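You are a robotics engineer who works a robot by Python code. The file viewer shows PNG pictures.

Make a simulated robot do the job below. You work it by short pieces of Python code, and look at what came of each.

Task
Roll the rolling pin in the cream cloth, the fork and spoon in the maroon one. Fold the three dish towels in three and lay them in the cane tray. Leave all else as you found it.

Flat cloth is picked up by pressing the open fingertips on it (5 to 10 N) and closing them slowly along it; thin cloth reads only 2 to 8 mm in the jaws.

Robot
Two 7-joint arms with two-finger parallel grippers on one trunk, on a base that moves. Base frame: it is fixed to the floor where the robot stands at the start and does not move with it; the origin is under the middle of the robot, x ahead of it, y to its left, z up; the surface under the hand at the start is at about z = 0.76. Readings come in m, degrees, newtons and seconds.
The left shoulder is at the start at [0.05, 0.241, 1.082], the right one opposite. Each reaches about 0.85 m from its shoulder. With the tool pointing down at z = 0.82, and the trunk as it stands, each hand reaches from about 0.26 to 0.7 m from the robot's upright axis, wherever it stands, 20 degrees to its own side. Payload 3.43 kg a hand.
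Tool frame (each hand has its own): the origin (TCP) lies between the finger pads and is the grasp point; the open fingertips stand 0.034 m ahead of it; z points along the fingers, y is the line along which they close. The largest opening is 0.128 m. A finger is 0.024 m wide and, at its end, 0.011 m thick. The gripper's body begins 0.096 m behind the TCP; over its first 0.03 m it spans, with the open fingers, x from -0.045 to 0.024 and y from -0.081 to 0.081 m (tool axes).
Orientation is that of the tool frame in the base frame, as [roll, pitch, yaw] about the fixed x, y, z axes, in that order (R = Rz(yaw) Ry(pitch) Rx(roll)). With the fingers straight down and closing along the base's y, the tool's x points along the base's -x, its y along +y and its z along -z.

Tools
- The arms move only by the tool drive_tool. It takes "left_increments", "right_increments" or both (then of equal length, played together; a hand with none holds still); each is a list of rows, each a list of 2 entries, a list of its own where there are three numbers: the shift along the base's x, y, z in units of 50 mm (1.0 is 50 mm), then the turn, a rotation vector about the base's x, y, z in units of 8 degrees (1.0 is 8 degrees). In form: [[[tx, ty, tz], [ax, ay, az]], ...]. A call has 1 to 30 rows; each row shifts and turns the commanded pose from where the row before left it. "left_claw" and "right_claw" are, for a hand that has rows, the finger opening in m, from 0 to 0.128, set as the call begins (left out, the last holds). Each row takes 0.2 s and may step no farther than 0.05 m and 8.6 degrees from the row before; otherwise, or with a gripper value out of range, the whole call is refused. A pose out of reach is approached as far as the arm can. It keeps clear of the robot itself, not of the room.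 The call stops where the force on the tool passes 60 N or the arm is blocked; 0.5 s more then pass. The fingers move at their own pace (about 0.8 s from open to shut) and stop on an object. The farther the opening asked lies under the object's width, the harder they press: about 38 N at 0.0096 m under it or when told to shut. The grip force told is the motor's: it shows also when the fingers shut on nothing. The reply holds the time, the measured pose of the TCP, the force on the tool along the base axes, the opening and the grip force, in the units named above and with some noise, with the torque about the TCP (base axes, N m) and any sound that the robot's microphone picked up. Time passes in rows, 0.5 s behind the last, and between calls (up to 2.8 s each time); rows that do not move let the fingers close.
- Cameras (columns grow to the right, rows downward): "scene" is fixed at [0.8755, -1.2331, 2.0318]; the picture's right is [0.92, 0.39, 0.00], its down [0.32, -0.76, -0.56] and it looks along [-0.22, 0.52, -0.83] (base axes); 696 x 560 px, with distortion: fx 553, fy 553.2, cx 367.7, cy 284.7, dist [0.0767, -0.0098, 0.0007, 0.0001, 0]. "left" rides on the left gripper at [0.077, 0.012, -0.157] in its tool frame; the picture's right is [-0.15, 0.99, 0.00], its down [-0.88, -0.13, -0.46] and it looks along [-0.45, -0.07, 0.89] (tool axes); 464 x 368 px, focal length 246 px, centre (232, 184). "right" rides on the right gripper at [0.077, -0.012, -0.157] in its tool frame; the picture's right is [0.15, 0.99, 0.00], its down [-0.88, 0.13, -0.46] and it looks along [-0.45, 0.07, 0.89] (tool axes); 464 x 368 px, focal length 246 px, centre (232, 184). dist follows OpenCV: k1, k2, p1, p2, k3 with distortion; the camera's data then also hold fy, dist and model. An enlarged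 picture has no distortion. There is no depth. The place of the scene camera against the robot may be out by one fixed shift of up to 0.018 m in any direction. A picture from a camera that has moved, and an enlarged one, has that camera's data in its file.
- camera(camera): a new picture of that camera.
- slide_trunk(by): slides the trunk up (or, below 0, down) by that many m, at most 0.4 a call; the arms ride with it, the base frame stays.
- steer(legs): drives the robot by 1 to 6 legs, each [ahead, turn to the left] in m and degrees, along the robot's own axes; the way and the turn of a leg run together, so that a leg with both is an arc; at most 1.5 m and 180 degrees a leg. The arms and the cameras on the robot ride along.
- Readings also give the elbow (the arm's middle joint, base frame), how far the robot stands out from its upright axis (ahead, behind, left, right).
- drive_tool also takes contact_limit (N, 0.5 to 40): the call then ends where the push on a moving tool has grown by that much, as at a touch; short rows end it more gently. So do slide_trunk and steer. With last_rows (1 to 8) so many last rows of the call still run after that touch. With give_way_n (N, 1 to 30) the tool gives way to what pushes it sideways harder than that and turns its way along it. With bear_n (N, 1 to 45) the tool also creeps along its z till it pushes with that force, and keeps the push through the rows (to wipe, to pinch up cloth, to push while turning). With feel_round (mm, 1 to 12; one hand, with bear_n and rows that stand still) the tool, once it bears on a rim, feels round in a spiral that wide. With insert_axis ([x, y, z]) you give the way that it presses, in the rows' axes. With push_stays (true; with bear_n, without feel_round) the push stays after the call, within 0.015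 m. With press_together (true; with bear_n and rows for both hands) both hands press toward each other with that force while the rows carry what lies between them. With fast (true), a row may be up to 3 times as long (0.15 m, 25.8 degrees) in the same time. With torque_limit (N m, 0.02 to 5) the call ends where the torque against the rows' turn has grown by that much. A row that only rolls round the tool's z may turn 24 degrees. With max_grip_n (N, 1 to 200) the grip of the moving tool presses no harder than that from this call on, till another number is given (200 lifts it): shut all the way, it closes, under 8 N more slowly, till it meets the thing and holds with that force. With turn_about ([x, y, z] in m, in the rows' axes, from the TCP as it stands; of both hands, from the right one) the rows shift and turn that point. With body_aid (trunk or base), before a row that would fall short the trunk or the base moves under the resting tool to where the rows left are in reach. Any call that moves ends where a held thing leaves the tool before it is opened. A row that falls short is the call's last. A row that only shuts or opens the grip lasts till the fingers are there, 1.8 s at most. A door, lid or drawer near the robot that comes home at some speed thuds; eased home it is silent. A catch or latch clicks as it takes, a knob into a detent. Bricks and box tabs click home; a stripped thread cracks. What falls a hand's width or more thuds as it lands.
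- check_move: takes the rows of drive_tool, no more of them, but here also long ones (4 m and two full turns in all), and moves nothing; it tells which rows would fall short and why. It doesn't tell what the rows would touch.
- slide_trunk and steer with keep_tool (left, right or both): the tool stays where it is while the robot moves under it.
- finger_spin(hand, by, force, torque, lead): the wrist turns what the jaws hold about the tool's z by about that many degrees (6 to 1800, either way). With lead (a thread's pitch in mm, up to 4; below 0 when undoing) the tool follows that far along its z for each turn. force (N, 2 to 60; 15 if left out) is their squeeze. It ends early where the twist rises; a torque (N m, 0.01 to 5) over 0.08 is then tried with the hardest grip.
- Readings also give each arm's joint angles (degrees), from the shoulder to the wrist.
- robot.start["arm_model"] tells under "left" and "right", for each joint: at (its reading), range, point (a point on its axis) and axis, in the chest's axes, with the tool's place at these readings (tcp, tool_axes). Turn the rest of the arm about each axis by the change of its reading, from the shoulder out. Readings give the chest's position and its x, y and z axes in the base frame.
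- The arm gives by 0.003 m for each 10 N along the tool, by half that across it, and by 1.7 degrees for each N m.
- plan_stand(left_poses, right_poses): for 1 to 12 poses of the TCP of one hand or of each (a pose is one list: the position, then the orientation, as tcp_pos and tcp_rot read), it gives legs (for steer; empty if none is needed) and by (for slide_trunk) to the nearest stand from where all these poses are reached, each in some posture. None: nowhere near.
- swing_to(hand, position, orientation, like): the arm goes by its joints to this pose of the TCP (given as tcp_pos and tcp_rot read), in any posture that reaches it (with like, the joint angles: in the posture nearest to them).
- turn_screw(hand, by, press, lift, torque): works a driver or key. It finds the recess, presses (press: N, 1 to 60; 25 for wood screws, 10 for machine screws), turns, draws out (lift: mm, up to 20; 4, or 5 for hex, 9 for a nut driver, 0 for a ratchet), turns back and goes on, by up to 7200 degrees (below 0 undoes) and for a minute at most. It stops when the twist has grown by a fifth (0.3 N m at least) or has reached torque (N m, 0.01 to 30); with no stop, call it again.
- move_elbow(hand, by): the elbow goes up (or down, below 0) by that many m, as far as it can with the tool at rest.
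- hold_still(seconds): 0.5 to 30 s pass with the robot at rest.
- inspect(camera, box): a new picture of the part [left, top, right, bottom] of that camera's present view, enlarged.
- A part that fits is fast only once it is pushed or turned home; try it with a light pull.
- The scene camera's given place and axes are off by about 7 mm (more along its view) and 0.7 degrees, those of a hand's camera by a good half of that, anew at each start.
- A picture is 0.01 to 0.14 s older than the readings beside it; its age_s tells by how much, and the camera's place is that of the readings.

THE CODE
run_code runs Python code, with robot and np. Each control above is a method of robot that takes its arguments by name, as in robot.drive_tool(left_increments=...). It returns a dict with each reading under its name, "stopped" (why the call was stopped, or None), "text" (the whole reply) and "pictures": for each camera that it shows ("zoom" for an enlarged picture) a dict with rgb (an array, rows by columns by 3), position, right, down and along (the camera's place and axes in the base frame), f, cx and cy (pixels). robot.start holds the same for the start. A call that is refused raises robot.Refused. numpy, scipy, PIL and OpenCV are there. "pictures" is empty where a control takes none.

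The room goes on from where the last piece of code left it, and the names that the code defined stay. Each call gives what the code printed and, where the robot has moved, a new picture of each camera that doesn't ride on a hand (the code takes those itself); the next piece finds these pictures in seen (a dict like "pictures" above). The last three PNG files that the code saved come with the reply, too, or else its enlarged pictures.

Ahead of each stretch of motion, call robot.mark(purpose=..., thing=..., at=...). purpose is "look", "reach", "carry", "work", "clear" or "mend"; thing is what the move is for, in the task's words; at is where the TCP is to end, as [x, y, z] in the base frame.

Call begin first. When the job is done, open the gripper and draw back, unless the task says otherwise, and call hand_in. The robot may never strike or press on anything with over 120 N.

Request:
begin()

```text
The code runs in /workdir/runs/start0.
time_s: 0.0
left_tcp_pos: [0.5503, 0.2984, 1.0187]
left_tcp_rot: [180.0, 0.0, -179.9]
left_contact_force: [0.0, 0.0, 0.0]
left_moment: [0.0, 0.0, 0.0]
left_finger_gap: 0.1282
left_finger_force: 0.0
left_joint angles: [120.9, 36.9, -112.2, 66.3, 113.3, -97.4, 26.2]
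left_elbow: [0.276, 0.413, 1.208]
right_tcp_pos: [0.3298, -0.4997, 0.9317]
right_tcp_rot: [180.0, 0.0, -179.9]
right_contact_force: [0.0, 0.0, 0.0]
right_moment: [0.0, 0.0, 0.0]
right_finger_gap: 0.1282
right_finger_force: 0.0
right_joint angles: [49.6, 97.5, -37.6, 108.0, 98.6, -100.2, 13.6]
right_elbow: [0.039, -0.55, 1.112]
trunk travel left (down, up): [-0.253, 0.148]
robot x, y, heading: [0.0016, -0.0008, 0.0]
stands out: [0.6, 0.28, 0.48, 0.61]
chest position: [0.0, -0.0, 1.0816]
chest axes: [[1.0, 0.0, 0.0], [0.0, 1.0, 0.0], [0.0, 0.0, 1.0]]
at 0 s; pictures: scene
```

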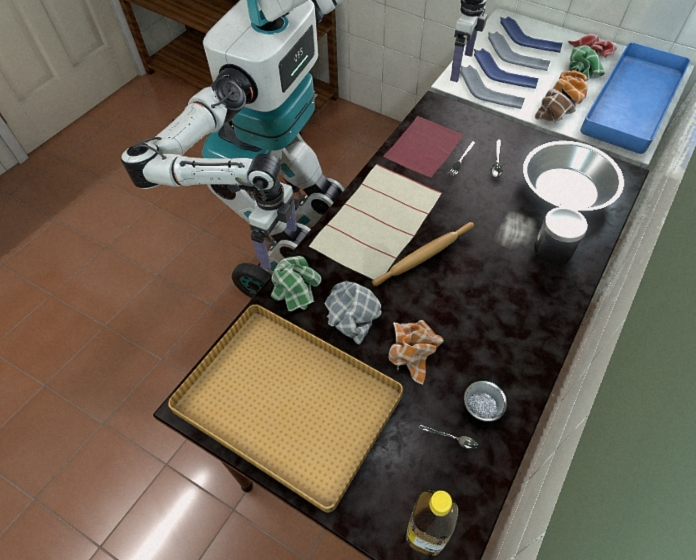

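```python
import numpy as np, cv2
from PIL import Image
print(robot.start.keys())
print({k:v for k,v in robot.start.items() if k not in ('pictures','text')})
def save(p,name):
    Image.fromarray(p['rgb']).save(name)
r=robot.inspect(camera='scene',box=[290,90,560,310]); z1=r['pictures']['zoom']; save(z1,'a.png')
print({k:v for k,v in z1.items() if k!='rgb'}, z1['rgb'].shape)
r=robot.inspect(camera='scene',box=[230,230,480,420]); z2=r['pictures']['zoom']; save(z2,'b.png')
r=robot.inspect(camera='scene',box=[420,0,696,220]); z3=r['pictures']['zoom']; save(z3,'c.png')
```

```text
dict_keys(['stopped', 'text', 'time_s', 'left_tcp_pos', 'left_tcp_rot', 'left_contact_force', 'left_moment', 'left_finger_gap', 'left_finger_force', 'left_joint angles', 'left_elbow', 'right_tcp_pos', 'right_tcp_rot', 'right_contact_force', 'right_moment', 'right_finger_gap', 'right_finger_force', 'right_joint angles', 'right_elbow', 'trunk travel left (down, up)', 'robot x, y, heading', 'stands out', 'chest position', 'chest axes', 'pictures', 'arm_model'])
{'stopped': None, 'time_s': 0.0, 'left_tcp_pos': [0.5503, 0.2984, 1.0187], 'left_tcp_rot': [180.0, 0.0, -179.9], 'left_contact_force': [0.0, 0.0, 0.0], 'left_moment': [0.0, 0.0, 0.0], 'left_finger_gap': 0.1282, 'left_finger_force': 0.0, 'left_joint angles': [120.9, 36.9, -112.2, 66.3, 113.3, -97.4, 26.2], 'left_elbow': [0.276, 0.413, 1.208], 'right_tcp_pos': [0.3298, -0.4997, 0.9317], 'right_tcp_rot': [180.0, 0.0, -179.9], 'right_contact_force': [0.0, 0.0, 0.0], 'right_moment': [0.0, 0.0, 0.0], 'right_finger_gap': 0.1282, 'right_finger_force': 0.0, 'right_joint angles': [49.6, 97.5, -37.6, 108.0, 98.6, -100.2, 13.6], 'right_elbow': [0.039, -0.55, 1.112], 'trunk travel left (down, up)': [-0.253, 0.148], 'robot x, y, heading': [0.0016, -0.0008,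 0.0], 'stands out': [0.6, 0.28, 0.48, 0.61], 'chest position': [0.0, -0.0, 1.0816], 'chest axes': [[1.0, 0.0, 0.0], [0.0, 1.0, 0.0], [0.0, 0.0, 1.0]], 'arm_model': {'left': {'at': [120.89, 36.93, -112.2, 66.34, 113.28, -97.43, 26.21], 'range': [[-66.0, 170.0], [-23.0, 147.0], [-147.0, 147.0], [2.0, 144.0], [-164.0, 164.0], [-115.0, 115.0], [-172.0, 172.0]], 'point': [[0.05, 0.1767, 0.0], [0.05, 0.2411, 0.0], [0.1138, 0.297, 0.0382], [0.2761, 0.4126, 0.1264], [0.3687, 0.3876, 0.1467], [0.5503, 0.2985, 0.1731], [0.5503, 0.2985, 0.1181]], 'axis': [[0.0, -1.0, 0.0], [-0.5133, 0.0, 0.8582], [-0.686, -0.6008, -0.4104], [0.2805, 0.302, -0.9111], [-0.8902, 0.4368, -0.1293], [-0.4406, -0.8977, 0.0005], [0.0002, 0.0004, 1.0]], 'slides': [False, False, False, False, False, False, False], 'tcp': [0.5503, 0.2984, -0.0629], 'tool_axes': [[-1.0, -0.0012, 0.0002], [-0.0012, 1.0, -0.0004], [-0.0002, -0.0004, -1.0]]}, 'right': {'at': [49.64, 97.46, -37.56, 108.05, 98.56, -100.18, 13.58], 'range': [[-66.0, 170.0], [-23.0, 147.0], [-147.0, 147.0], [2.0, 144.0], [-164.0, 164.0], [-115.0, 115.0], [-172.0, 172.0]], 'point': [[0.05, -0.1768, 0.0], [0.05, -0.2412, 0.0], [0.0408, -0.3334, 0.0078], [0.0388, -0.5501, 0.0303], [0.1348, -0.5472, 0.0501], [0.33, -0.4999, 0.0861], [0.3299, -0.4998, 0.0311]], 'axis': [[0.0, -1.0, 0.0], [-0.6476, 0.0, -0.762], [-0.0989, -0.9915, 0.0841], [-0.2042, 0.1029, 0.9735], [0.9567, 0.2319, 0.1761], [0.2357, -0.9718, -0.0007], [-0.0009, 0.0005, -1.0]], 'slides': [False, False, False, False, False, False, False], 'tcp': [0.3298, -0.4998, -0.1499], 'tool_axes': [[-1.0, -0.0009, 0.0009], [-0.0009, 1.0, 0.0005], [-0.0009, 0.0005, -1.0]]}}}
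{'position': array([ 0.8755, -1.2331,  2.0318]), 'right': array([0.9212, 0.3892, 0.    ]), 'down': array([ 0.3213, -0.7606, -0.5641]), 'along': array([-0.2195,  0.5197, -0.8257]), 'f': 1424.8, 'cx': 202.5, 'cy': 496.7, 'age_s': 0.094} (562, 696, 3)
at 0 s; pictures: a.png, b.png, c.png
```

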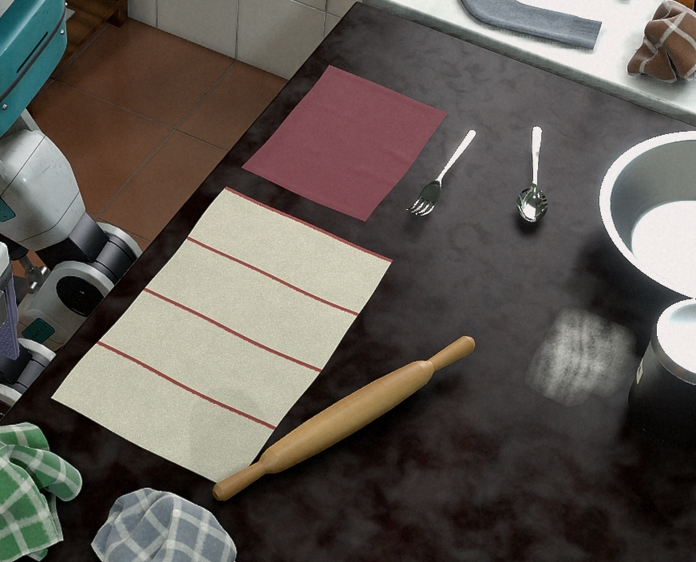

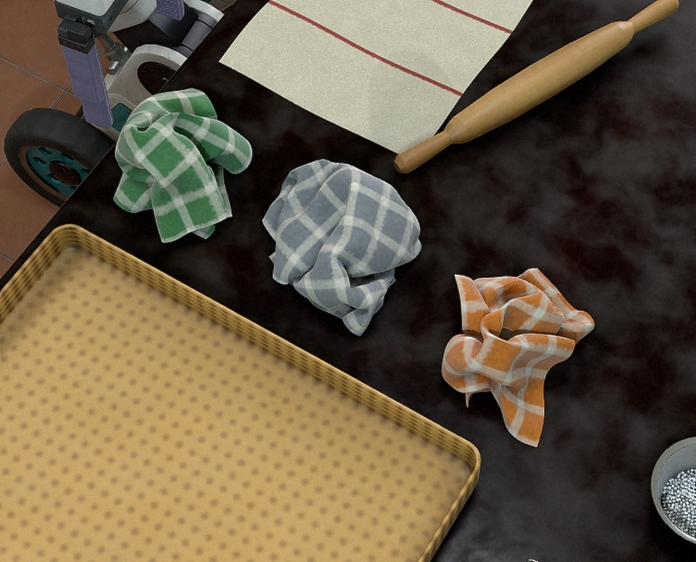

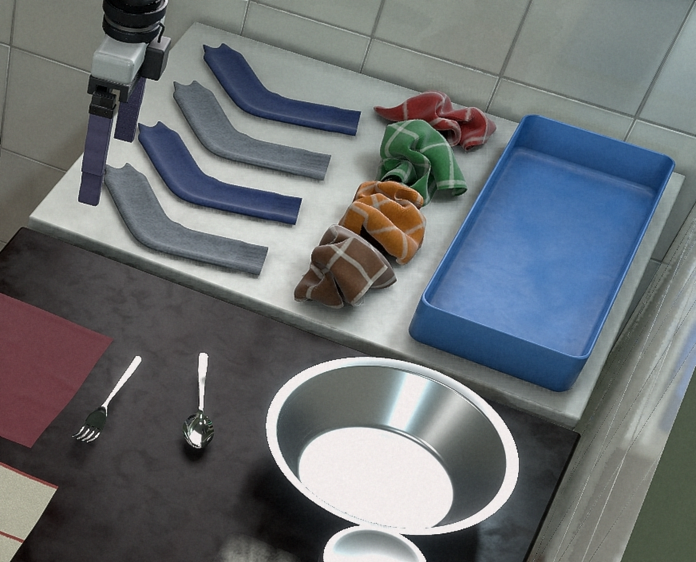

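```python
L=robot.camera(camera='left')['pictures']['left']; R=robot.camera(camera='right')['pictures']['right']
S=robot.camera(camera='scene')['pictures']['scene']
for p in (L,R,S): print({k:v for k,v in p.items() if k!='rgb'})
def proj(p,X):
    X=np.asarray(X,float); d=X-np.array(p['position'])
    x=d@np.array(p['right']); y=d@np.array(p['down']); z=d@np.array(p['along'])
    x=x/z;y=y/z
    if 'dist' in p and p['dist'] is not None:
        k1,k2,p1,p2,k3=p['dist']; r2=x*x+y*y
        rad=1+k1*r2+k2*r2**2+k3*r2**3
        x,y=x*rad+2*p1*x*y+p2*(r2+2*x*x), y*rad+p1*(r2+2*y*y)+2*p2*x*y
    return np.stack([p['f']*x+p['cx'],p.get('fy',p['f'])*y+p['cy']],-1)
def ray(p,u,v):
    x=(u-p['cx'])/p['f']; y=(v-p['cy'])/p.get('fy',p['f'])
    if 'dist' in p and p['dist'] is not None:
        K=np.array([[p['f'],0,p['cx']],[0,p.get('fy',p['f']),p['cy']],[0,0,1]])
        x,y=cv2.undistortPoints(np.array([[[u,v]]],float),K,np.array(p['dist'],float))[0,0]
    return np.array(p['along'])+x*np.array(p['right'])+y*np.array(p['down'])
def bp(p,u,v,z=0.76):
    d=ray(p,u,v); o=np.array(p['position']); return o+d*(z-o[2])/d[2]
def ortho(p,x0,x1,y0,y1,z=0.76,res=0.001,grid=0.05):
    # image up = +x, left = +y
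    xs=np.arange(x1,x0,-res); ys=np.arange(y1,y0,-res)
    X,Y=np.meshgrid(xs,ys,indexing='ij')
    P=np.stack([X,Y,np.full_like(X,z)],-1)
    uv=proj(p,P).astype(np.float32)
    im=cv2.remap(p['rgb'],uv[...,0],uv[...,1],cv2.INTER_CUBIC)
    im=np.ascontiguousarray(im)
    if grid:
        ov=im.copy()
        for x in np.arange(np.ceil(x0/grid)*grid,x1,grid):
            r=int(round((x1-x)/res)); cv2.line(ov,(0,r),(im.shape[1],r),(0,255,255),1)
        for y in np.arange(np.ceil(y0/grid)*grid,y1,grid):
            c=int(round((y1-y)/res)); cv2.line(ov,(c,0),(c,im.shape[0]),(0,255,255),1)
        im=cv2.addWeighted(ov,0.25,im,0.75,0)
        for x in np.arange(np.ceil(x0/grid)*grid,x1,grid):
            r=int(round((x1-x)/res)); cv2.putText(im,'%.2f'%x,(0,r-2),0,0.38,(255,255,0),1)
        for y in np.arange(np.ceil(y0/grid)*grid,y1,grid):
            c=int(round((y1-y)/res)); cv2.putText(im,'%.2f'%y,(c-14,12),0,0.33,(255,255,0),1)
    return im
Image.fromarray(ortho(S,0.2,1.2,-1.25,0.55,res=0.0013)).save('a.png')
save(L,'b.png'); save(R,'c.png')
```

```text
{'position': array([0.4726, 0.3098, 1.1763]), 'right': array([ 0.1434,  0.9897, -0.002 ]), 'down': array([ 0.8814, -0.1269,  0.4551]), 'along': array([ 0.4501, -0.0671, -0.8905]), 'f': 245.5, 'cx': 232.0, 'cy': 184.0, 'age_s': 0.098}
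{'position': array([ 0.2524, -0.5113,  1.0882]), 'right': array([-1.490e-01,  9.888e-01, -6.000e-04]), 'down': array([0.881, 0.133, 0.454]), 'along': array([ 0.4491,  0.0672, -0.891 ]), 'f': 245.5, 'cx': 232.0, 'cy': 184.0, 'age_s': 0.099}
{'position': array([ 0.8755, -1.2331,  2.0318]), 'right': array([0.9212, 0.3892, 0.    ]), 'down': array([ 0.3213, -0.7606, -0.5641]), 'along': array([-0.2195,  0.5197, -0.8257]), 'f': 553.0, 'cx': 367.7, 'cy': 284.7, 'fy': 553.2, 'dist': array([ 0.0767, -0.0098,  0.0007,  0.0001,  0.    ]), 'model': 'radial', 'age_s': 0.094}
at 0 s; pictures: a.png, b.png, c.png
```

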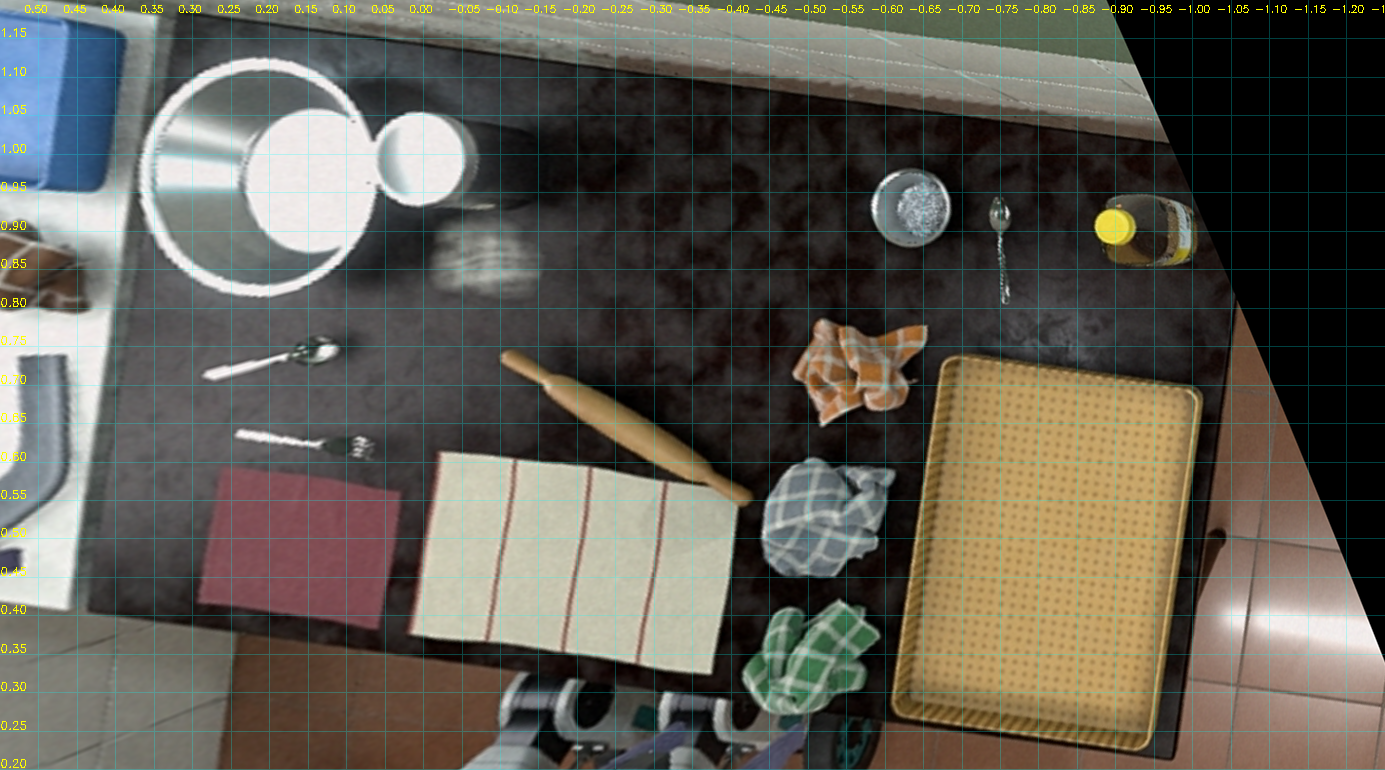

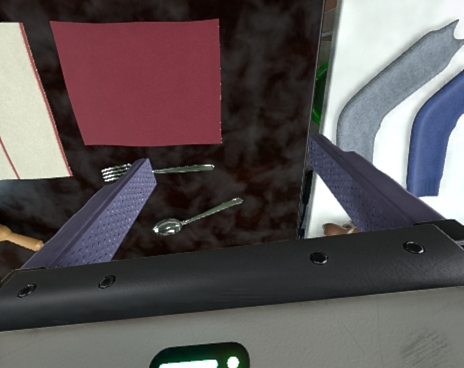

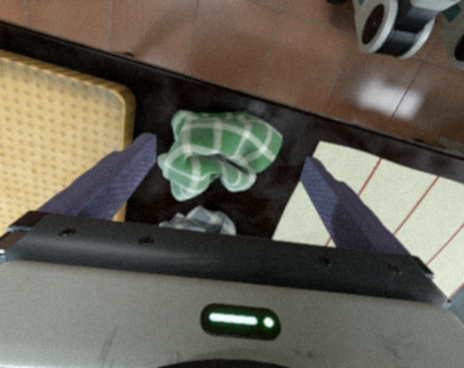

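```python
def zoom(box,cam='scene'):
    return robot.inspect(camera=cam,box=[int(b) for b in box])['pictures']['zoom']
zg=zoom([245,238,355,326]); zb=zoom([300,268,410,356]); zo=zoom([360,305,470,393])
save(zg,'a.png'); save(zb,'b.png'); save(zo,'c.png')
print(zg['f'],zg['rgb'].shape)
```

```text
3513.6 (562, 696, 3)
at 0 s; pictures: a.png, b.png, c.png
```

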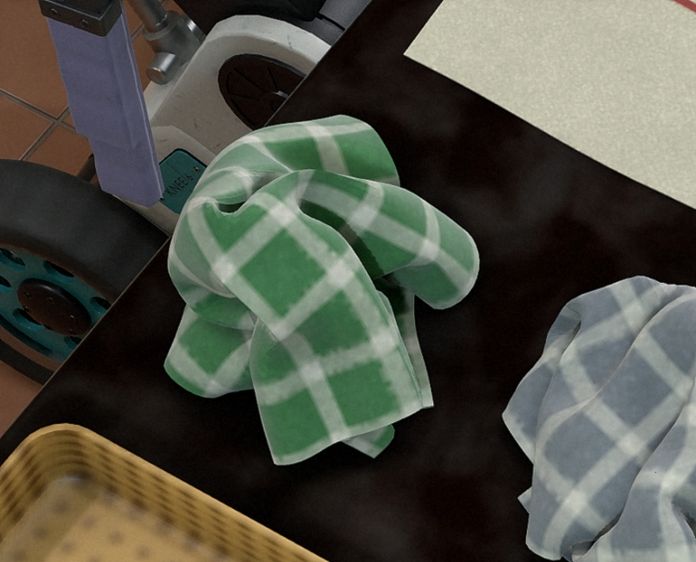

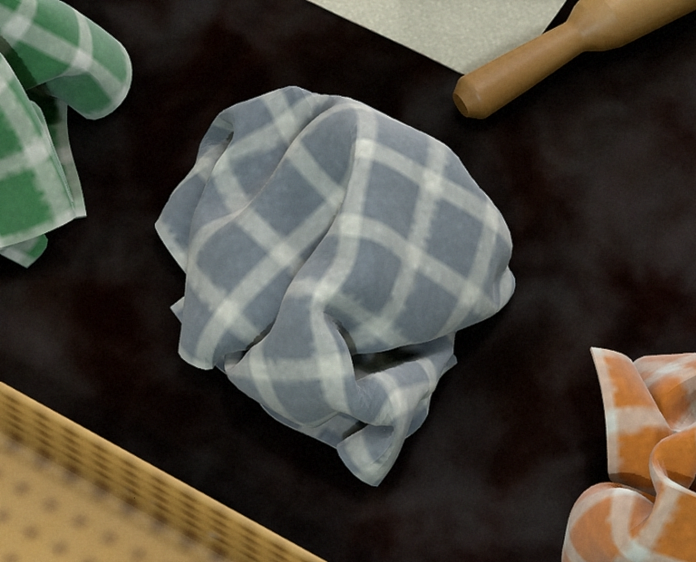

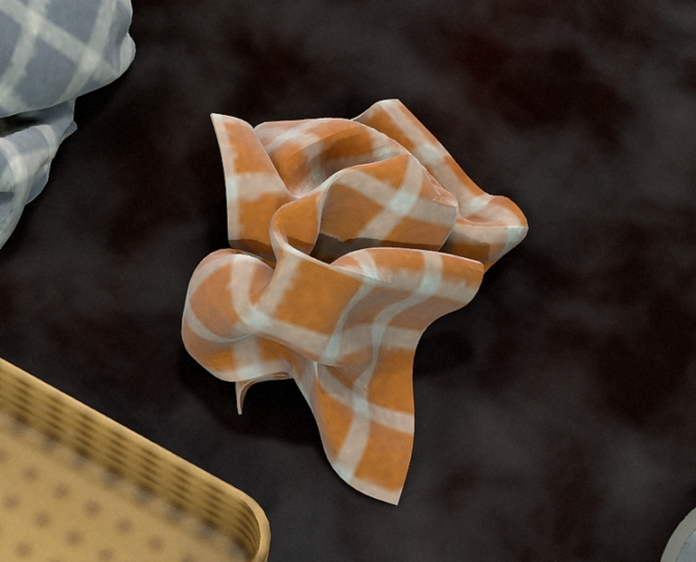

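```python
zp=zoom([360,195,485,295]); zc=zoom([375,105,515,217]); zk=zoom([295,155,455,285])
save(zp,'a.png'); save(zc,'b.png'); save(zk,'c.png')
```

```text
at 0 s; pictures: a.png, b.png, c.png
```

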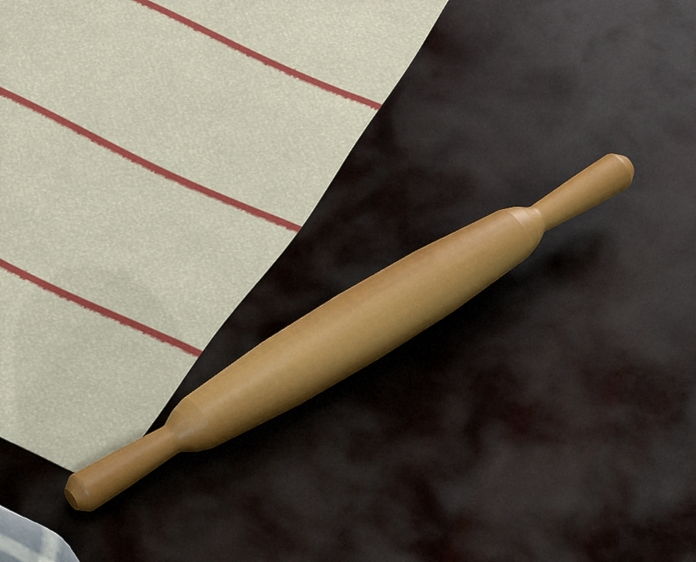

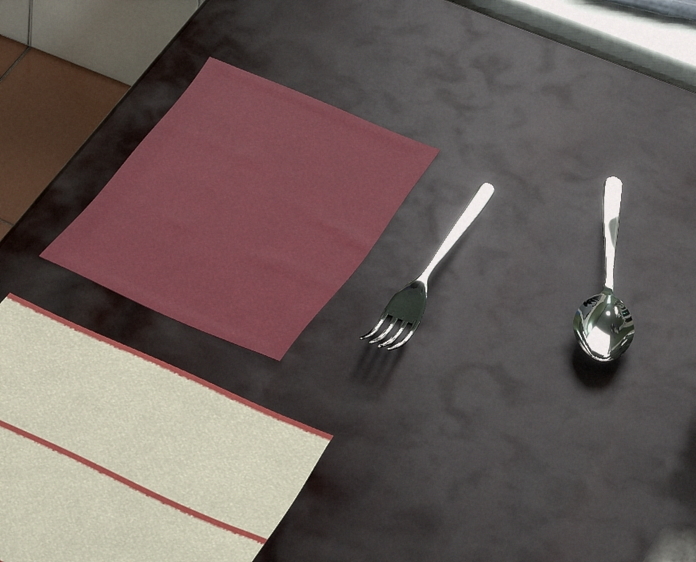

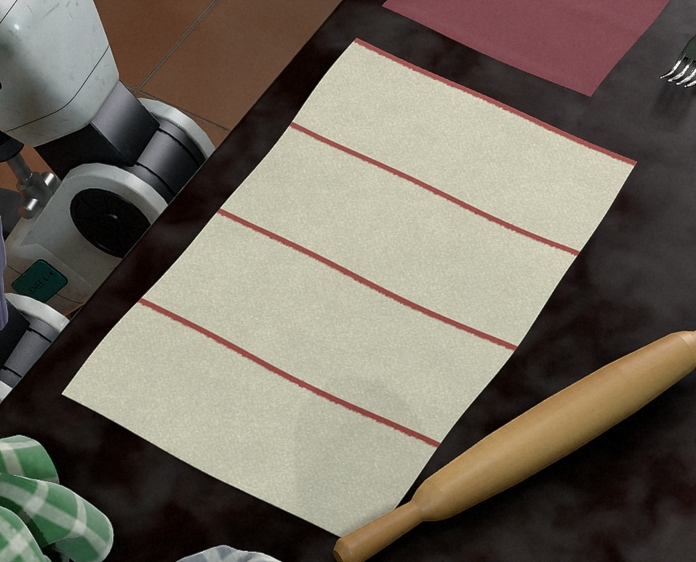

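```python
zl=zoom([0,0,290,250],'left'); zr=zoom([130,80,464,300],'right')
save(zl,'a.png'); save(zr,'b.png')
zf=zoom([225,130,335,290]); save(zf,'c.png')
for p in (zl,zr): print({k:v for k,v in p.items() if k!='rgb'},p['rgb'].shape)
```

```text
{'position': array([0.4726, 0.3098, 1.1763]), 'right': array([ 0.1434,  0.9897, -0.002 ]), 'down': array([ 0.8814, -0.1269,  0.4551]), 'along': array([ 0.4501, -0.0671, -0.8905]), 'f': 361.4, 'cx': 341.5, 'cy': 270.8, 'age_s': 0.098} (368, 464, 3)
{'position': array([ 0.2524, -0.5113,  1.0882]), 'right': array([-1.490e-01,  9.888e-01, -6.000e-04]), 'down': array([0.881, 0.133, 0.454]), 'along': array([ 0.4491,  0.0672, -0.891 ]), 'f': 341.1, 'cx': 141.7, 'cy': 175.7, 'age_s': 0.099} (368, 464, 3)
at 0 s; pictures: a.png, b.png, c.png
```

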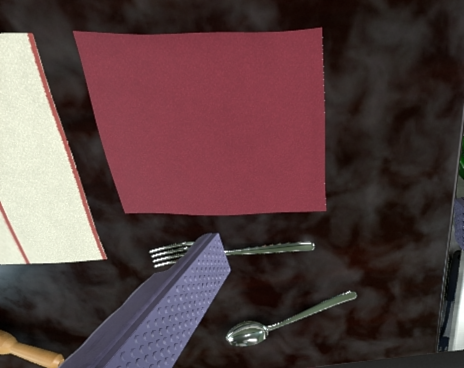

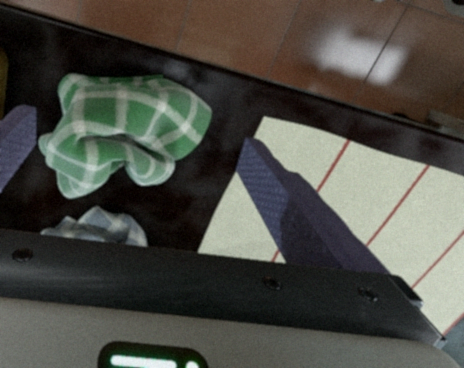

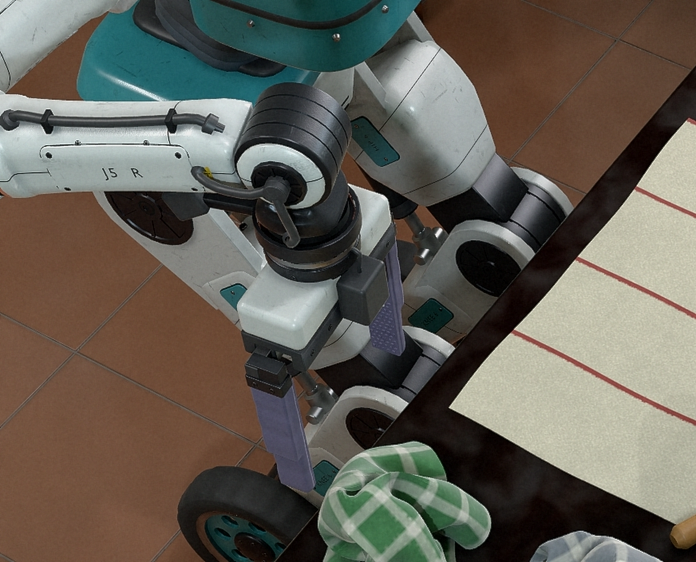

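```python
np.set_printoptions(precision=4,suppress=True,linewidth=150)
def tri(obs):
    A=np.zeros((3,3));b=np.zeros(3)
    for p,u,v in obs:
        d=ray(p,u,v);d/=np.linalg.norm(d);M=np.eye(3)-np.outer(d,d);A+=M;b+=M@np.array(p['position'])
    X=np.linalg.solve(A,b)
    res=[]
    for p,u,v in obs:
        d=ray(p,u,v);d/=np.linalg.norm(d);e=X-p['position'];res.append(np.linalg.norm(e-d*(e@d)))
    return X,np.array(res)
pairs=[((zc,211,57),(zl,322,28)),((zc,439,151),(zl,326,211)),((zc,280,360),(zl,125,213)),((zc,40,256),(zl,74,31)),((zc,9,293),(zl,33,33)),((zc,333,437),(zl,106,259)),((zk,62,394),(zr,264,116))]
for a,b in pairs:
    print(bp(*a,z=.762),bp(*b,z=.762),bp(*b,z=.762)-bp(*a,z=.762),*tri([a,b]))
print('fingertips in scene')
for y in (-0.4997-0.064,-0.4997+0.064):
    for dx in (-0.012,0.012):
        print(proj(zf,[0.3298+dx,y,0.9317-0.034]))
im=zf['rgb'].copy()
for s in (-1,1):
    pts=[proj(zf,[0.3298+dx,-0.4997+s*dy,0.9317-0.034]) for dx,dy in((-.012,.064),(.012,.064),(.012,.075),(-.012,.075))]
    cv2.polylines(im,[np.int32(pts)],True,(255,0,0),1)
Image.fromarray(im).save('a.png')
im=z3['rgb'].copy()
for s in (-1,1):
    pts=[proj(z3,[0.5503+dx,0.2984+s*dy,1.0187-0.034]) for dx,dy in((-.012,.064),(.012,.064),(.012,.075),(-.012,.075))]
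    cv2.polylines(im,[np.int32(pts)],True,(255,0,0),1)
Image.fromarray(im).crop((0,60,250,260)).resize((1000,800),Image.LANCZOS).save('b.png')
```

```text
[0.4207 0.2891 0.762 ] [0.4207 0.2976 0.762 ] [-0.      0.0085  0.    ] [0.4191 0.2972 0.7552] [0.0008 0.0008]
[0.5972 0.2576 0.762 ] [0.6005 0.2718 0.762 ] [0.0032 0.0143 0.    ] [0.599  0.2696 0.754 ] [0.0041 0.0041]
[0.563  0.0275 0.762 ] [0.5687 0.0343 0.762 ] [0.0057 0.0069 0.    ] [0.5658 0.0315 0.7591] [0.0037 0.0037]
[0.3855 0.0565 0.762 ] [0.3888 0.0609 0.762 ] [0.0033 0.0045 0.    ] [0.3864 0.0589 0.7594] [0.0018 0.0018]
[0.3799 0.0164 0.762 ] [0.3846 0.021  0.762 ] [0.0048 0.0046 0.    ] [0.3815 0.0184 0.7595] [0.0025 0.0025]
[ 0.6158 -0.0233  0.762 ] [ 0.6229 -0.0146  0.762 ] [0.0071 0.0087 0.    ] [ 0.6195 -0.0183  0.7587] [0.0047 0.0047]
[ 0.3275 -0.3756  0.762 ] [ 0.3336 -0.3774  0.762 ] [ 0.006  -0.0018  0.    ] [ 0.3313 -0.3812  0.7707] [0.0002 0.0002]
fingertips in scene
[304.4999 475.7151]
[334.0001 486.2118]
[386.4475 349.6493]
[414.905  359.2179]
at 0 s; pictures: a.png, b.png
```

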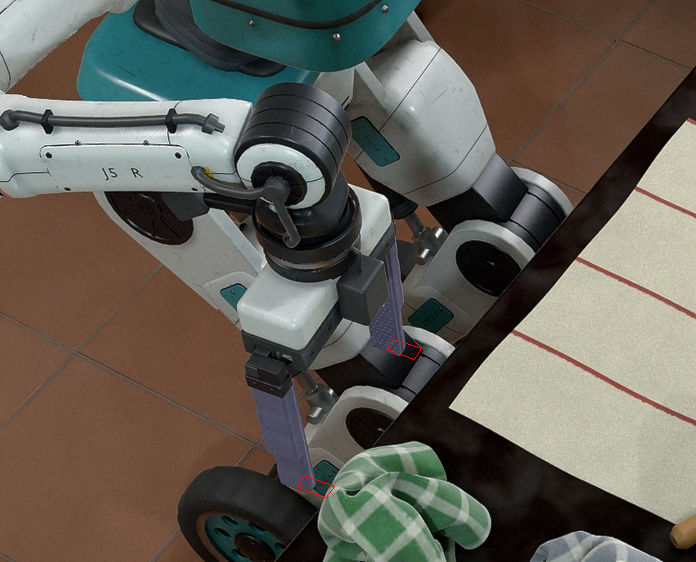

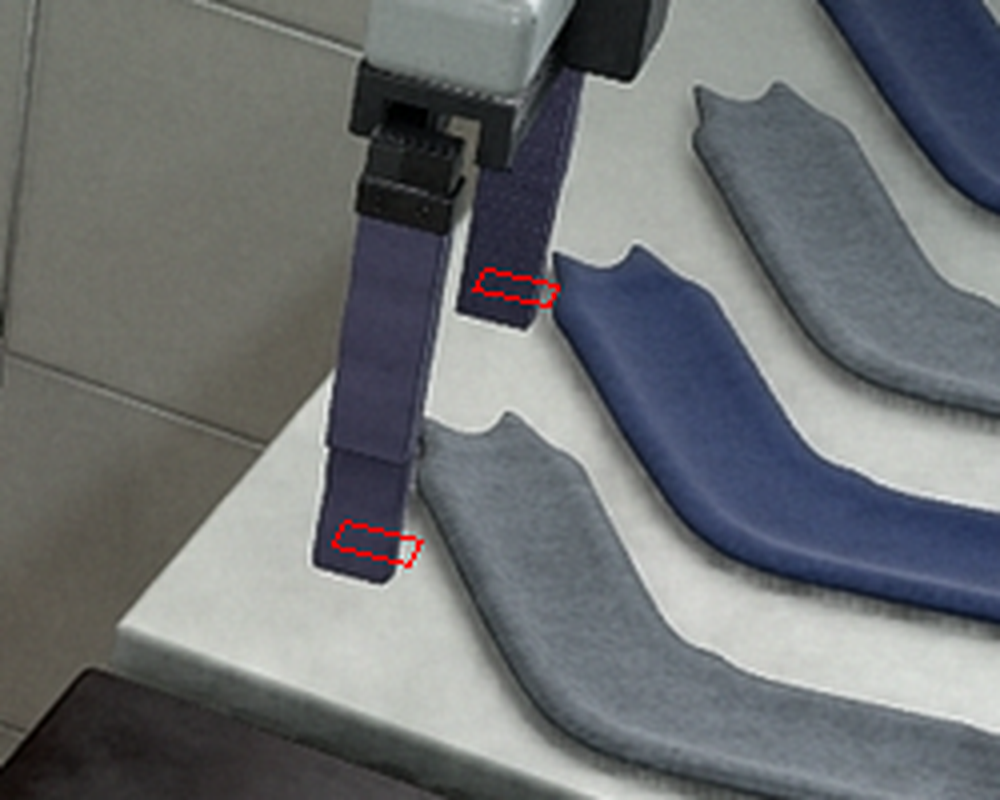

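```python
def up(p,box=None,s=2,name=None,pts=None,ticks=50):
    im=p['rgb']
    if box is None: box=[0,0,im.shape[1],im.shape[0]]
    x0,y0,x1,y1=box
    c=cv2.resize(im[y0:y1,x0:x1],None,fx=s,fy=s,interpolation=cv2.INTER_CUBIC)
    if ticks:
        for x in range(-(-x0//ticks)*ticks,x1,ticks):
            X=int((x-x0+.5)*s); cv2.line(c,(X,0),(X,8),(255,255,0),1); cv2.putText(c,str(x),(X-10,20),0,.4,(255,255,0),1)
        for y in range(-(-y0//ticks)*ticks,y1,ticks):
            Y=int((y-y0+.5)*s); cv2.line(c,(0,Y),(8,Y),(255,255,0),1); cv2.putText(c,str(y),(10,Y+4),0,.4,(255,255,0),1)
    if pts is not None:
        for q in pts:
            cv2.circle(c,(int((q[0]-x0+.5)*s),int((q[1]-y0+.5)*s)),3,(255,0,0),1)
    if name: Image.fromarray(c).save(name)
    return c
fr=zoom([230,205,330,285]); fl=zoom([415,15,515,95])
save(fr,'a.png'); save(fl,'b.png')
print(fr['f'],fl['f'])
print(robot.start['text'])
print([m for m in dir(robot) if not m.startswith('_')])
```

```text
3871.7 3894.2
time_s: 0.0
left_tcp_pos: [0.5503, 0.2984, 1.0187]
left_tcp_rot: [180.0, 0.0, -179.9]
left_contact_force: [0.0, 0.0, 0.0]
left_moment: [0.0, 0.0, 0.0]
left_finger_gap: 0.1282
left_finger_force: 0.0
left_joint angles: [120.9, 36.9, -112.2, 66.3, 113.3, -97.4, 26.2]
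left_elbow: [0.276, 0.413, 1.208]
right_tcp_pos: [0.3298, -0.4997, 0.9317]
right_tcp_rot: [180.0, 0.0, -179.9]
right_contact_force: [0.0, 0.0, 0.0]
right_moment: [0.0, 0.0, 0.0]
right_finger_gap: 0.1282
right_finger_force: 0.0
right_joint angles: [49.6, 97.5, -37.6, 108.0, 98.6, -100.2, 13.6]
right_elbow: [0.039, -0.55, 1.112]
trunk travel left (down, up): [-0.253, 0.148]
robot x, y, heading: [0.0016, -0.0008, 0.0]
stands out: [0.6, 0.28, 0.48, 0.61]
chest position: [0.0, -0.0, 1.0816]
chest axes: [[1.0, 0.0, 0.0], [0.0, 1.0, 0.0], [0.0, 0.0, 1.0]]
['Refused', 'start']
at 0 s; pictures: a.png, b.png
```

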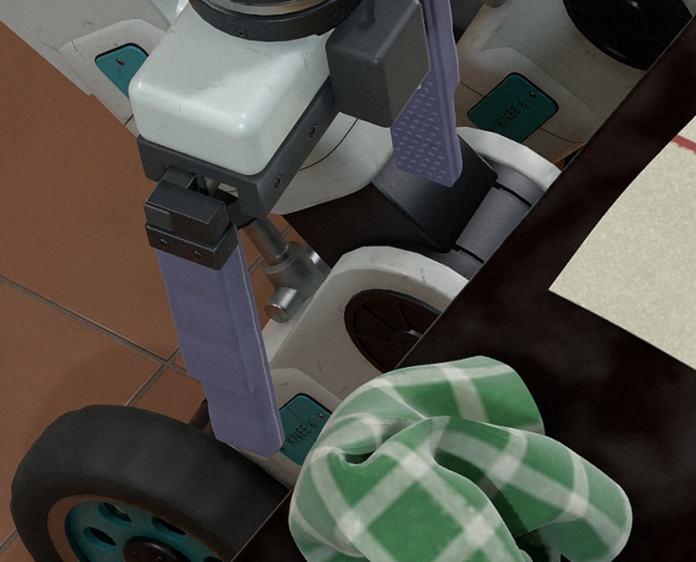

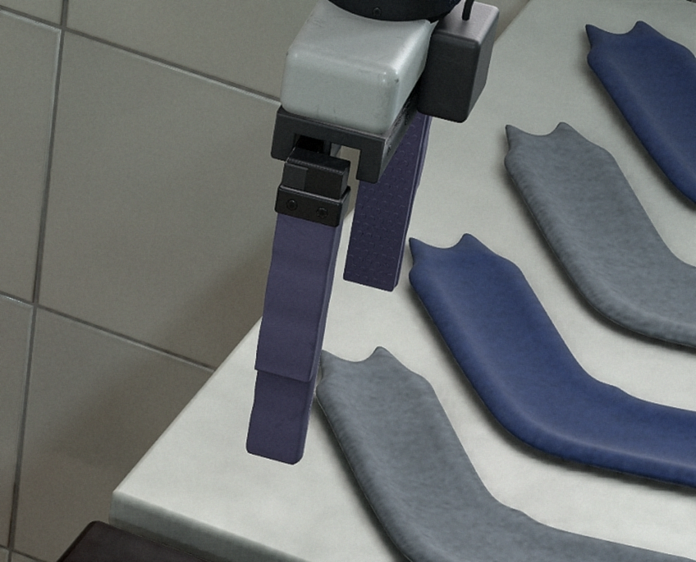

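```python
from scipy.spatial.transform import Rotation as Rot
from scipy.optimize import least_squares
def corr(p,c):
    q=dict(p); Rm=Rot.from_rotvec(c[3:6]).as_matrix()
    q['position']=np.array(p['position'])+c[:3]
    for k in('right','down','along'): q[k]=Rm@np.array(p[k])
    return q
def corr_h(p,c):
    # correction in the camera's own axes
    A=np.array([p['right'],p['down'],p['along']]).T
    return corr(p,np.r_[A@c[:3],A@c[3:6]])
known=[(fr,217,441,[.3298-.012,-.4997-.075,.8977]),(fr,273,459,[.3298+.012,-.4997-.075,.8977]),
(fr,396,169,[.3298-.012,-.4997+.064,.8977]),(fr,451,187,[.3298+.012,-.4997+.064,.8977]),
(fl,246,453,[.5503-.012,.2984-.075,.9847]),(fl,299,465,[.5503+.012,.2984-.075,.9847]),
(fl,343,280,[.5503-.012,.2984+.064,.9847]),(fl,393,292,[.5503+.012,.2984+.064,.9847])]
feat=[(a,b,'l') for a,b in pairs[:6]]+[(pairs[6][0],pairs[6][1],'r')]
def resid(x):
    cs,cl,cr,zt=x[:6],x[6:12],x[12:18],x[18]
    r=list(cs[:3]/.010)+list(cs[3:]/.009)+list(cl[:3]/.003)+list(cl[3:]/.005)+list(cr[:3]/.003)+list(cr[3:]/.005)+[(zt-ZT0)/ZTS]
    for p,u,v,X in known:
        q=corr(p,cs); d=np.linalg.norm(np.array(X)-q['position'])
        r+=list((proj(q,X)-[u,v])/q['f']*d/.001)
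    for a,b,h in feat:
        A=bp(corr(a[0],cs),a[1],a[2],zt); B=bp(corr_h(b[0],cl if h=='l' else cr),b[1],b[2],zt)
        r+=list((A-B)[:2]/.0015)
    return np.array(r)
ZT0,ZTS=.762,.005
sol=least_squares(resid,np.r_[np.zeros(18),.762]); CAL=sol.x
print(CAL[:6],CAL[6:12],CAL[12:18],CAL[18]); print(resid(CAL)[19:])
def C(p):
    if np.linalg.norm(np.array(p['position'])-[0.8755,-1.2331,2.0318])<1e-3: return corr(p,CAL[:6])
    raise
def CL(p): return corr_h(p,CAL[6:12])
def CR(p): return corr_h(p,CAL[12:18])
for a,b,h in feat: print(bp(C(a[0]),a[1],a[2],CAL[18]), bp(a[0],a[1],a[2],CAL[18]))
print('cream', [bp(C(zk),u,v,CAL[18]) for u,v in[(357,38),(637,162),(62,394),(345,537)]])
print('pin',[bp(C(zp),u,v,.76+.02) for u,v in[(72,498),(629,165),(170,437),(537,217)]])
print('width', np.linalg.norm(bp(C(zp),350,330,.78)-C(zp)['position'])/zp['f'])
```

```text
[ 0.0086 -0.001   0.001   0.0062 -0.0087  0.0087] [ 0.0007  0.0008  0.0028 -0.0015  0.0003  0.0031] [ 0.002   0.0038 -0.0001 -0.0035  0.0019  0.0016] 0.7619040474316744
[-0.5759 -0.9801  0.2433  0.3723  0.3385  0.0956  0.7165  0.7285 -0.1528 -0.6511 -0.4642  0.2747  0.1796 -0.1358  0.4135  0.3087  0.703   0.7239
 -0.2659 -0.9029 -0.0707  0.7814  0.4204  0.193  -0.213  -0.4175 -0.2325 -0.3023  0.4971  0.4073]
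[0.4248 0.2999 0.7619] [0.4207 0.2892 0.7619]
[0.6022 0.2713 0.7619] [0.5972 0.2577 0.7619]
[0.5702 0.0378 0.7619] [0.563  0.0276 0.7619]
[0.3921 0.064  0.7619] [0.3855 0.0566 0.7619]
[0.3869 0.0234 0.7619] [0.3798 0.0165 0.7619]
[ 0.6236 -0.0127  0.7619] [ 0.6158 -0.0233  0.7619]
[ 0.339  -0.3724  0.7619] [ 0.3275 -0.3756  0.7619]
cream [array([0.3878, 0.0237, 0.7619]), array([ 0.6235, -0.0118,  0.7619]), array([ 0.339 , -0.3724,  0.7619]), array([ 0.5594, -0.4037,  0.7619])]
pin [array([ 0.5668, -0.4313,  0.78  ]), array([ 0.7539, -0.1132,  0.78  ]), array([ 0.597 , -0.3775,  0.78  ]), array([ 0.7202, -0.1674,  0.78  ])]
width 0.0005152710429036006
at 0 s; pictures: none, as the robot has not moved
```

```python
TH=np.radians(-7.7)
U=np.array([np.cos(TH),np.sin(TH),0]); V=np.array([-np.sin(TH),np.cos(TH),0]); Z=np.array([0,0,1.])
def T(u,v,z=0): return U*u+V*v+Z*z
def iT(P): P=np.asarray(P); return np.array([P@U,P@V,P[2]])
def ori(yaw,tu=0,tv=0):
    """yaw: direction of tool x (camera side) in the table frame, deg; tu: fingers lean toward +u; tv: toward +v"""
    R0=Rot.from_euler('xyz',[180,0,yaw+np.degrees(TH)],degrees=True)
    return Rot.from_rotvec(-V*np.radians(tu)+U*np.radians(tv))*R0
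ST=dict(robot.start)
def upd(r):
    for k,v in r.items():
        if k not in('pictures',): ST[k]=v
    return r
def cur(h): return np.array(ST[h+'_tcp_pos']),Rot.from_euler('xyz',ST[h+'_tcp_rot'],degrees=True)
AM=robot.start['arm_model']
def fk(h,q):
    m=AM[h]; Rm=np.eye(3); t=np.zeros(3); pts=[]
    for i in range(7):
        a=np.array(m['axis'][i]);a/=np.linalg.norm(a);p=np.array(m['point'][i])
        pts.append(Rm@p+t)
        Ri=Rot.from_rotvec(a*np.radians(q[i]-m['at'][i])).as_matrix()
        t=t+Rm@(p-Ri@p); Rm=Rm@Ri
    return Rm@np.array(m['tcp'])+t, Rm@np.array(m['tool_axes']).T, pts
def ik(h,P,R,chest=None,hd=None,q0=None):
    if chest is None: chest=np.array(ST['chest position']); A=np.array(ST['chest axes']).T
    else: A=Rot.from_euler('z',hd,degrees=True).as_matrix()
    Pc=A.T@(P-chest); Rc=A.T@R.as_matrix()
    rg=np.array(AM[h]['range']); q0=np.array(ST[h+'_joint angles'] if q0 is None else q0,float)
    def f(q):
        p,Rm,_=fk(h,q)
        return np.r_[(p-Pc)*1000,Rot.from_matrix(Rm@Rc.T).as_rotvec()*300,(q-q0)*.004]
    s=least_squares(f,np.clip(q0,rg[:,0]+3.1,rg[:,1]-3.1),bounds=(rg[:,0]+3,rg[:,1]-3))
    e=f(s.x); return s.x.round(0),round(np.linalg.norm(e[:3]),1),round(np.degrees(np.linalg.norm(e[3:6])/300),1)
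ZT=.762
for nm,P in dict(creamNL=[.387,.0235,0],creamFL=[.6235,-.012,0],creamNR=[.339,-.372,0],marNL=[.4248,.2999,0],marFL=[.6022,.2713,0],marFR=[.5702,.0378,0],marNR=[.3921,.064,0],pinA=[.5668,-.4313,0],pinB=[.7539,-.1132,0]).items(): print(nm,iT(P))
ch=T(.07,0,1.0816)
for h,P,R in [('right',T(.69,-.18,.80),ori(247)),('right',T(.40,-.245,.796),ori(270)),('right',T(.56,-.245,.796),ori(270)),('left',T(.40,-.01,.796),ori(90)),('left',T(.56,-.01,.796),ori(90)),('left',T(.63,-.03,.83),ori(90)),('left',T(.70,.30,.796),ori(110)),('right',T(.42,.16,.796),ori(270)),('right',T(.52,.16,.796),ori(270))]:
    print(h,iT(P),ik(h,P,R,ch,-7.7))
S=robot.camera(camera='scene')['pictures']['scene']
for u,v in [(430,90),(154,414),(648,168)]: print(iT(bp(C(S),u,v,ZT)))
```

```text
creamNL [0.3804 0.0751 0.    ]
creamFL [0.6195 0.0716 0.    ]
creamNR [ 0.3858 -0.3232  0.    ]
marNL [0.3808 0.3541 0.    ]
marFL [0.5604 0.3495 0.    ]
marFR [0.56   0.1139 0.    ]
marNR [0.38  0.116 0.   ]
pinA [ 0.6195 -0.3515  0.    ]
pinB [ 0.7623 -0.0112  0.    ]
right [ 0.69 -0.18  0.8 ] (array([ 77.,  16., -69.,  47.,  70., -94., -38.]), np.float64(0.0), np.float64(0.0))
right [ 0.4   -0.245  0.796] (array([  51.,   61.,  -57.,  132.,   75., -100.,  -26.]), np.float64(0.0), np.float64(0.0))
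right [ 0.56  -0.245  0.796] (array([ 65.,  44., -64.,  95.,  73., -99., -45.]), np.float64(0.0), np.float64(0.0))
left [ 0.4   -0.01   0.796] (array([ 100.,    9., -109.,  111.,   94.,  -71.,    9.]), np.float64(0.0), np.float64(0.0))
left [ 0.56  -0.01   0.796] (array([  96.,    5., -109.,   75.,  101.,  -74.,  -23.]), np.float64(0.0), np.float64(0.0))
left [ 0.63 -0.03  0.83] (array([  96.,   -7., -108.,   46.,  107.,  -81.,  -40.]), np.float64(0.0), np.float64(0.0))
left [0.7   0.3   0.796] (array([  92.,   25., -111.,   41.,  107.,  -78.,  -56.]), np.float64(0.0), np.float64(0.0))
right [0.42  0.16  0.796] (array([  71.,  -16.,  -80.,   77.,   68., -100.,   -1.]), np.float64(0.0), np.float64(0.0))
right [0.52  0.16  0.796] (array([ 82., -20., -89.,  51.,  82., -88., -19.]), np.float64(0.0), np.float64(0.0))
[0.3519 0.5033 0.762 ]
[ 0.363  -0.9312  0.762 ]
[1.1337 0.5077 0.762 ]
at 0 s; pictures: none, as the robot has not moved
```

```python
from scipy.interpolate import CubicHermiteSpline, PchipInterpolator
CMD={h:cur(h) for h in('left','right')}
def rep(r=None,hs=('left','right')):
    if r is not None and r.get('stopped'): print('STOPPED',r['stopped'])
    for h in hs:
        P,R=cur(h); M=R.as_matrix()
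        print(h,'uvz',iT(P),'x',iT(M[:,0]).round(2),'z',iT(M[:,2]).round(2),'F',iT(ST[h+'_contact_force']).round(1),'gap',ST[h+'_finger_gap'],'gf',ST[h+'_finger_force'],'q',ST[h+'_joint angles'])
    if r is not None:
        ex=[l for l in r['text'].split('\n') if not l.startswith(('left_','right_','time_s','trunk travel','robot x','stands','chest'))]
        print('t',ST['time_s'],ex)
def smooth(ts,Y,ease=True):
    Y=np.array(Y); d=PchipInterpolator(ts,Y,axis=0).derivative()(ts) if len(ts)>2 else np.repeat([(Y[1]-Y[0])/(ts[1]-ts[0])],2,0)
    if ease: d[0]*=.3; d[-1]*=.15
    return CubicHermiteSpline(ts,Y,d,axis=0)
def plan(wp,vmax=.18,wmax=32,ns=None,ease=True):
    hs=list(wp); K=len(wp[hs[0]]); W={}
    for h in hs:
        w=[CMD[h]]
        for P,R in wp[h]: w.append((w[-1][0] if P is None else np.array(P,float), w[-1][1] if R is None else R))
        W[h]=w
    if ns is None:
        dt=[max(max(np.linalg.norm(W[h][k+1][0]-W[h][k][0])/vmax,np.degrees((W[h][k+1][1]*W[h][k][1].inv()).magnitude())/wmax,.05) for h in hs)/.2 for k in range(K)]
    else: dt=list(ns)
    ts=np.r_[0,np.cumsum(dt)]; N=max(1,int(np.ceil(ts[-1]-1e-6)))
    while True:
        tt=np.linspace(0,ts[-1],N+1); out={}; ok=True
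        for h in hs:
            w=W[h]; Ps=smooth(ts,[a for a,b in w],ease)(tt)
            Rm=w[len(w)//2][1] if K>1 else w[0][1]
            Rs=Rot.from_rotvec(smooth(ts,[(b*Rm.inv()).as_rotvec() for a,b in w],ease)(tt))*Rm
            out[h]=[(Ps[i],Rs[i]) for i in range(N+1)]
            if np.linalg.norm(np.diff(Ps,axis=0),axis=1).max()>.0495 or np.degrees((Rs[1:]*Rs[:-1].inv()).magnitude()).max()>8.5: ok=False
        if ok: return out
        N+=1
def rows_of(ps):
    return [[((ps[i+1][0]-ps[i][0])/.05).tolist(),(np.degrees((ps[i+1][1]*ps[i][1].inv()).as_rotvec())/8).tolist()] for i in range(len(ps)-1)]
def run(out,lc=None,rc=None,hold=0,quiet=False,**kw):
    hs=list(out); rows={h:rows_of(out[h])+[[[0,0,0],[0,0,0]]]*hold for h in hs}; N=len(rows[hs[0]])
    for s in range(0,N,30):
        a={h+'_increments':rows[h][s:s+30] for h in hs}
        if lc is not None and 'left' in hs: a['left_claw']=lc
        if rc is not None and 'right' in hs: a['right_claw']=rc
        r=upd(robot.drive_tool(**a,**kw))
        if r['stopped']: break
    for h in hs:
        CMD[h]=out[h][-1]
        e=np.linalg.norm(cur(h)[0]-CMD[h][0])
        if r['stopped'] or 'bear_n' in kw or e>.006:
            if not r['stopped'] and 'bear_n' not in kw: print('OFF',h,iT(cur(h)[0]-CMD[h][0]))
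            CMD[h]=cur(h) if (r['stopped'] or e>.006) else (cur(h)[0],CMD[h][1])
    if not quiet or r['stopped']: rep(r,hs)
    return r
def go(left=None,right=None,lc=None,rc=None,vmax=.18,wmax=32,ns=None,ease=True,hold=0,quiet=False,**kw):
    wp={}
    if left: wp['left']=left
    if right: wp['right']=right
    return run(plan(wp,vmax,wmax,ns,ease),lc,rc,hold,quiet,**kw)
def chk(left=None,right=None,**kw):
    wp={}
    if left: wp['left']=left
    if right: wp['right']=right
    out=plan(wp,**kw); a={h+'_increments':rows_of(out[h])[:30] for h in out}
    print(len(out[list(out)[0]])-1,'rows:',robot.check_move(**a)['text'])
def grip(lc=None,rc=None,n=1,**kw):
    out={}
    if lc is not None: out['left']=[CMD['left']]*(n+1)
    if rc is not None: out['right']=[CMD['right']]*(n+1)
    return run(out,lc,rc,**kw)
def sync():
    for h in CMD: CMD[h]=cur(h)
def mark(p,t,at): robot.mark(purpose=p,thing=t,at=[float(a) for a in at])
def cam(c): 
    p=robot.camera(camera=c)['pictures'][c]
    return p
def zoomT(u,v,w=.3,z=.77):
    c=proj(C(S),T(u,v,z)); d=np.linalg.norm(T(u,v,z)-S['position']); hw=max(w/2/d*553,50); hh=hw*560/696
    return zoom([c[0]-hw,c[1]-hh,c[0]+hw,c[1]+hh])
def orthoT(p,u0,u1,v0,v1,z=None,res=.0005,grid=.02,name=None):
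    z=ZT if z is None else z
    us=np.arange(u1,u0,-res); vs=np.arange(v1,v0,-res); A,B=np.meshgrid(us,vs,indexing='ij')
    P=A[...,None]*U+B[...,None]*V+z*Z
    uv=proj(p,P).astype(np.float32); im=np.ascontiguousarray(cv2.remap(p['rgb'],uv[...,0],uv[...,1],cv2.INTER_CUBIC))
    ov=im.copy()
    gu=np.arange(np.ceil(u0/grid),u1/grid)*grid; gv=np.arange(np.ceil(v0/grid),v1/grid)*grid
    for x in gu: r=int(round((u1-x)/res)); cv2.line(ov,(0,r),(im.shape[1],r),(0,255,255),1)
    for y in gv: c=int(round((v1-y)/res)); cv2.line(ov,(c,0),(c,im.shape[0]),(0,255,255),1)
    im=cv2.addWeighted(ov,.2,im,.8,0)
    for x in gu: r=int(round((u1-x)/res)); cv2.putText(im,'%.2f'%x,(0,r+3),0,.38,(255,255,0),1)
    for y in gv: c=int(round((v1-y)/res)); cv2.putText(im,'%d'%round(y*100),(c-10,12),0,.38,(255,255,0),1)
    if name: Image.fromarray(im).save(name)
    return im
PIN=T(.691,-.181,.801)
mark('reach','rolling pin',PIN)
r=upd(robot.steer(legs=[[0.07,-7.7]])); sync(); rep(r); print(ST['robot x, y, heading'],ST['chest position'],ST['stands out'])
chk(right=[(PIN+Z*.09,ori(247.2))])
```

```text
left uvz [0.6186 0.3048 1.0181] x [-1. -0.  0.] z [ 0. -0. -1.] F [ 1.  -0.7 -0.7] gap 0.1282 gf 0.1 q [120.8, 37.0, -112.2, 66.4, 113.2, -97.4, 26.2]
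right uvz [ 0.4    -0.4937  0.9317] x [-1. -0.  0.] z [-0. -0. -1.] F [-0.6 -0.3  1.5] gap 0.1282 gf 0.1 q [49.6, 97.5, -37.6, 108.1, 98.6, -100.1, 13.6]
t 1.3 []
[0.0731, -0.0038, -7.6] [0.0694, -0.0043, 1.0816] [0.6, 0.28, 0.48, 0.61]
12 rows: every row is in reach
at 1 s; pictures: scene
```

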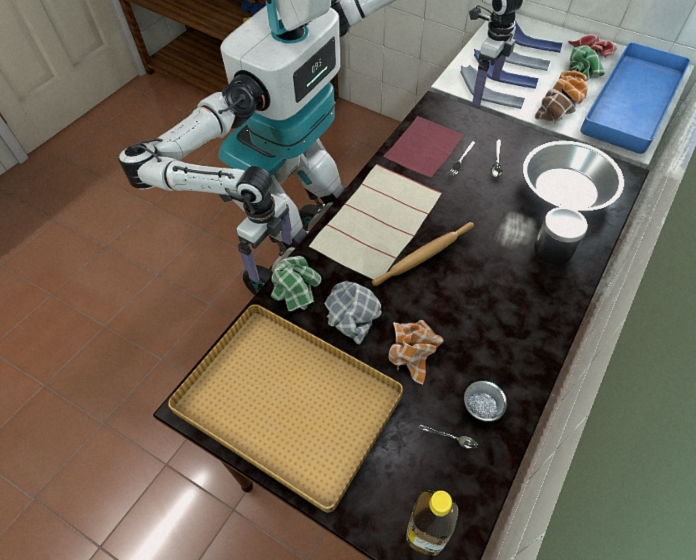

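```python
R1=cam('right')
go(right=[(PIN+Z*.075,ori(247.2))],rc=.075)
R2=cam('right'); 
up(R2,s=2,name='a.png')
zz=zoomT(.69,-.18,.42,.80); save(zz,'b.png')
up(R1,s=2,name='c.png')
```

```text
right uvz [ 0.6911 -0.1811  0.8762] x [-0.39 -0.92  0.  ] z [-0.  0. -1.] F [ 0.8 -0.1 -0.8] gap 0.0749 gf 0.1 q [86.3, 16.8, -71.9, 47.2, 75.7, -100.0, -38.4]
t 4.3 ["right joints allow a turn about the tool's z of: [210.0, -130.0]"]
at 4 s; pictures: scene, a.png, b.png, c.png
```

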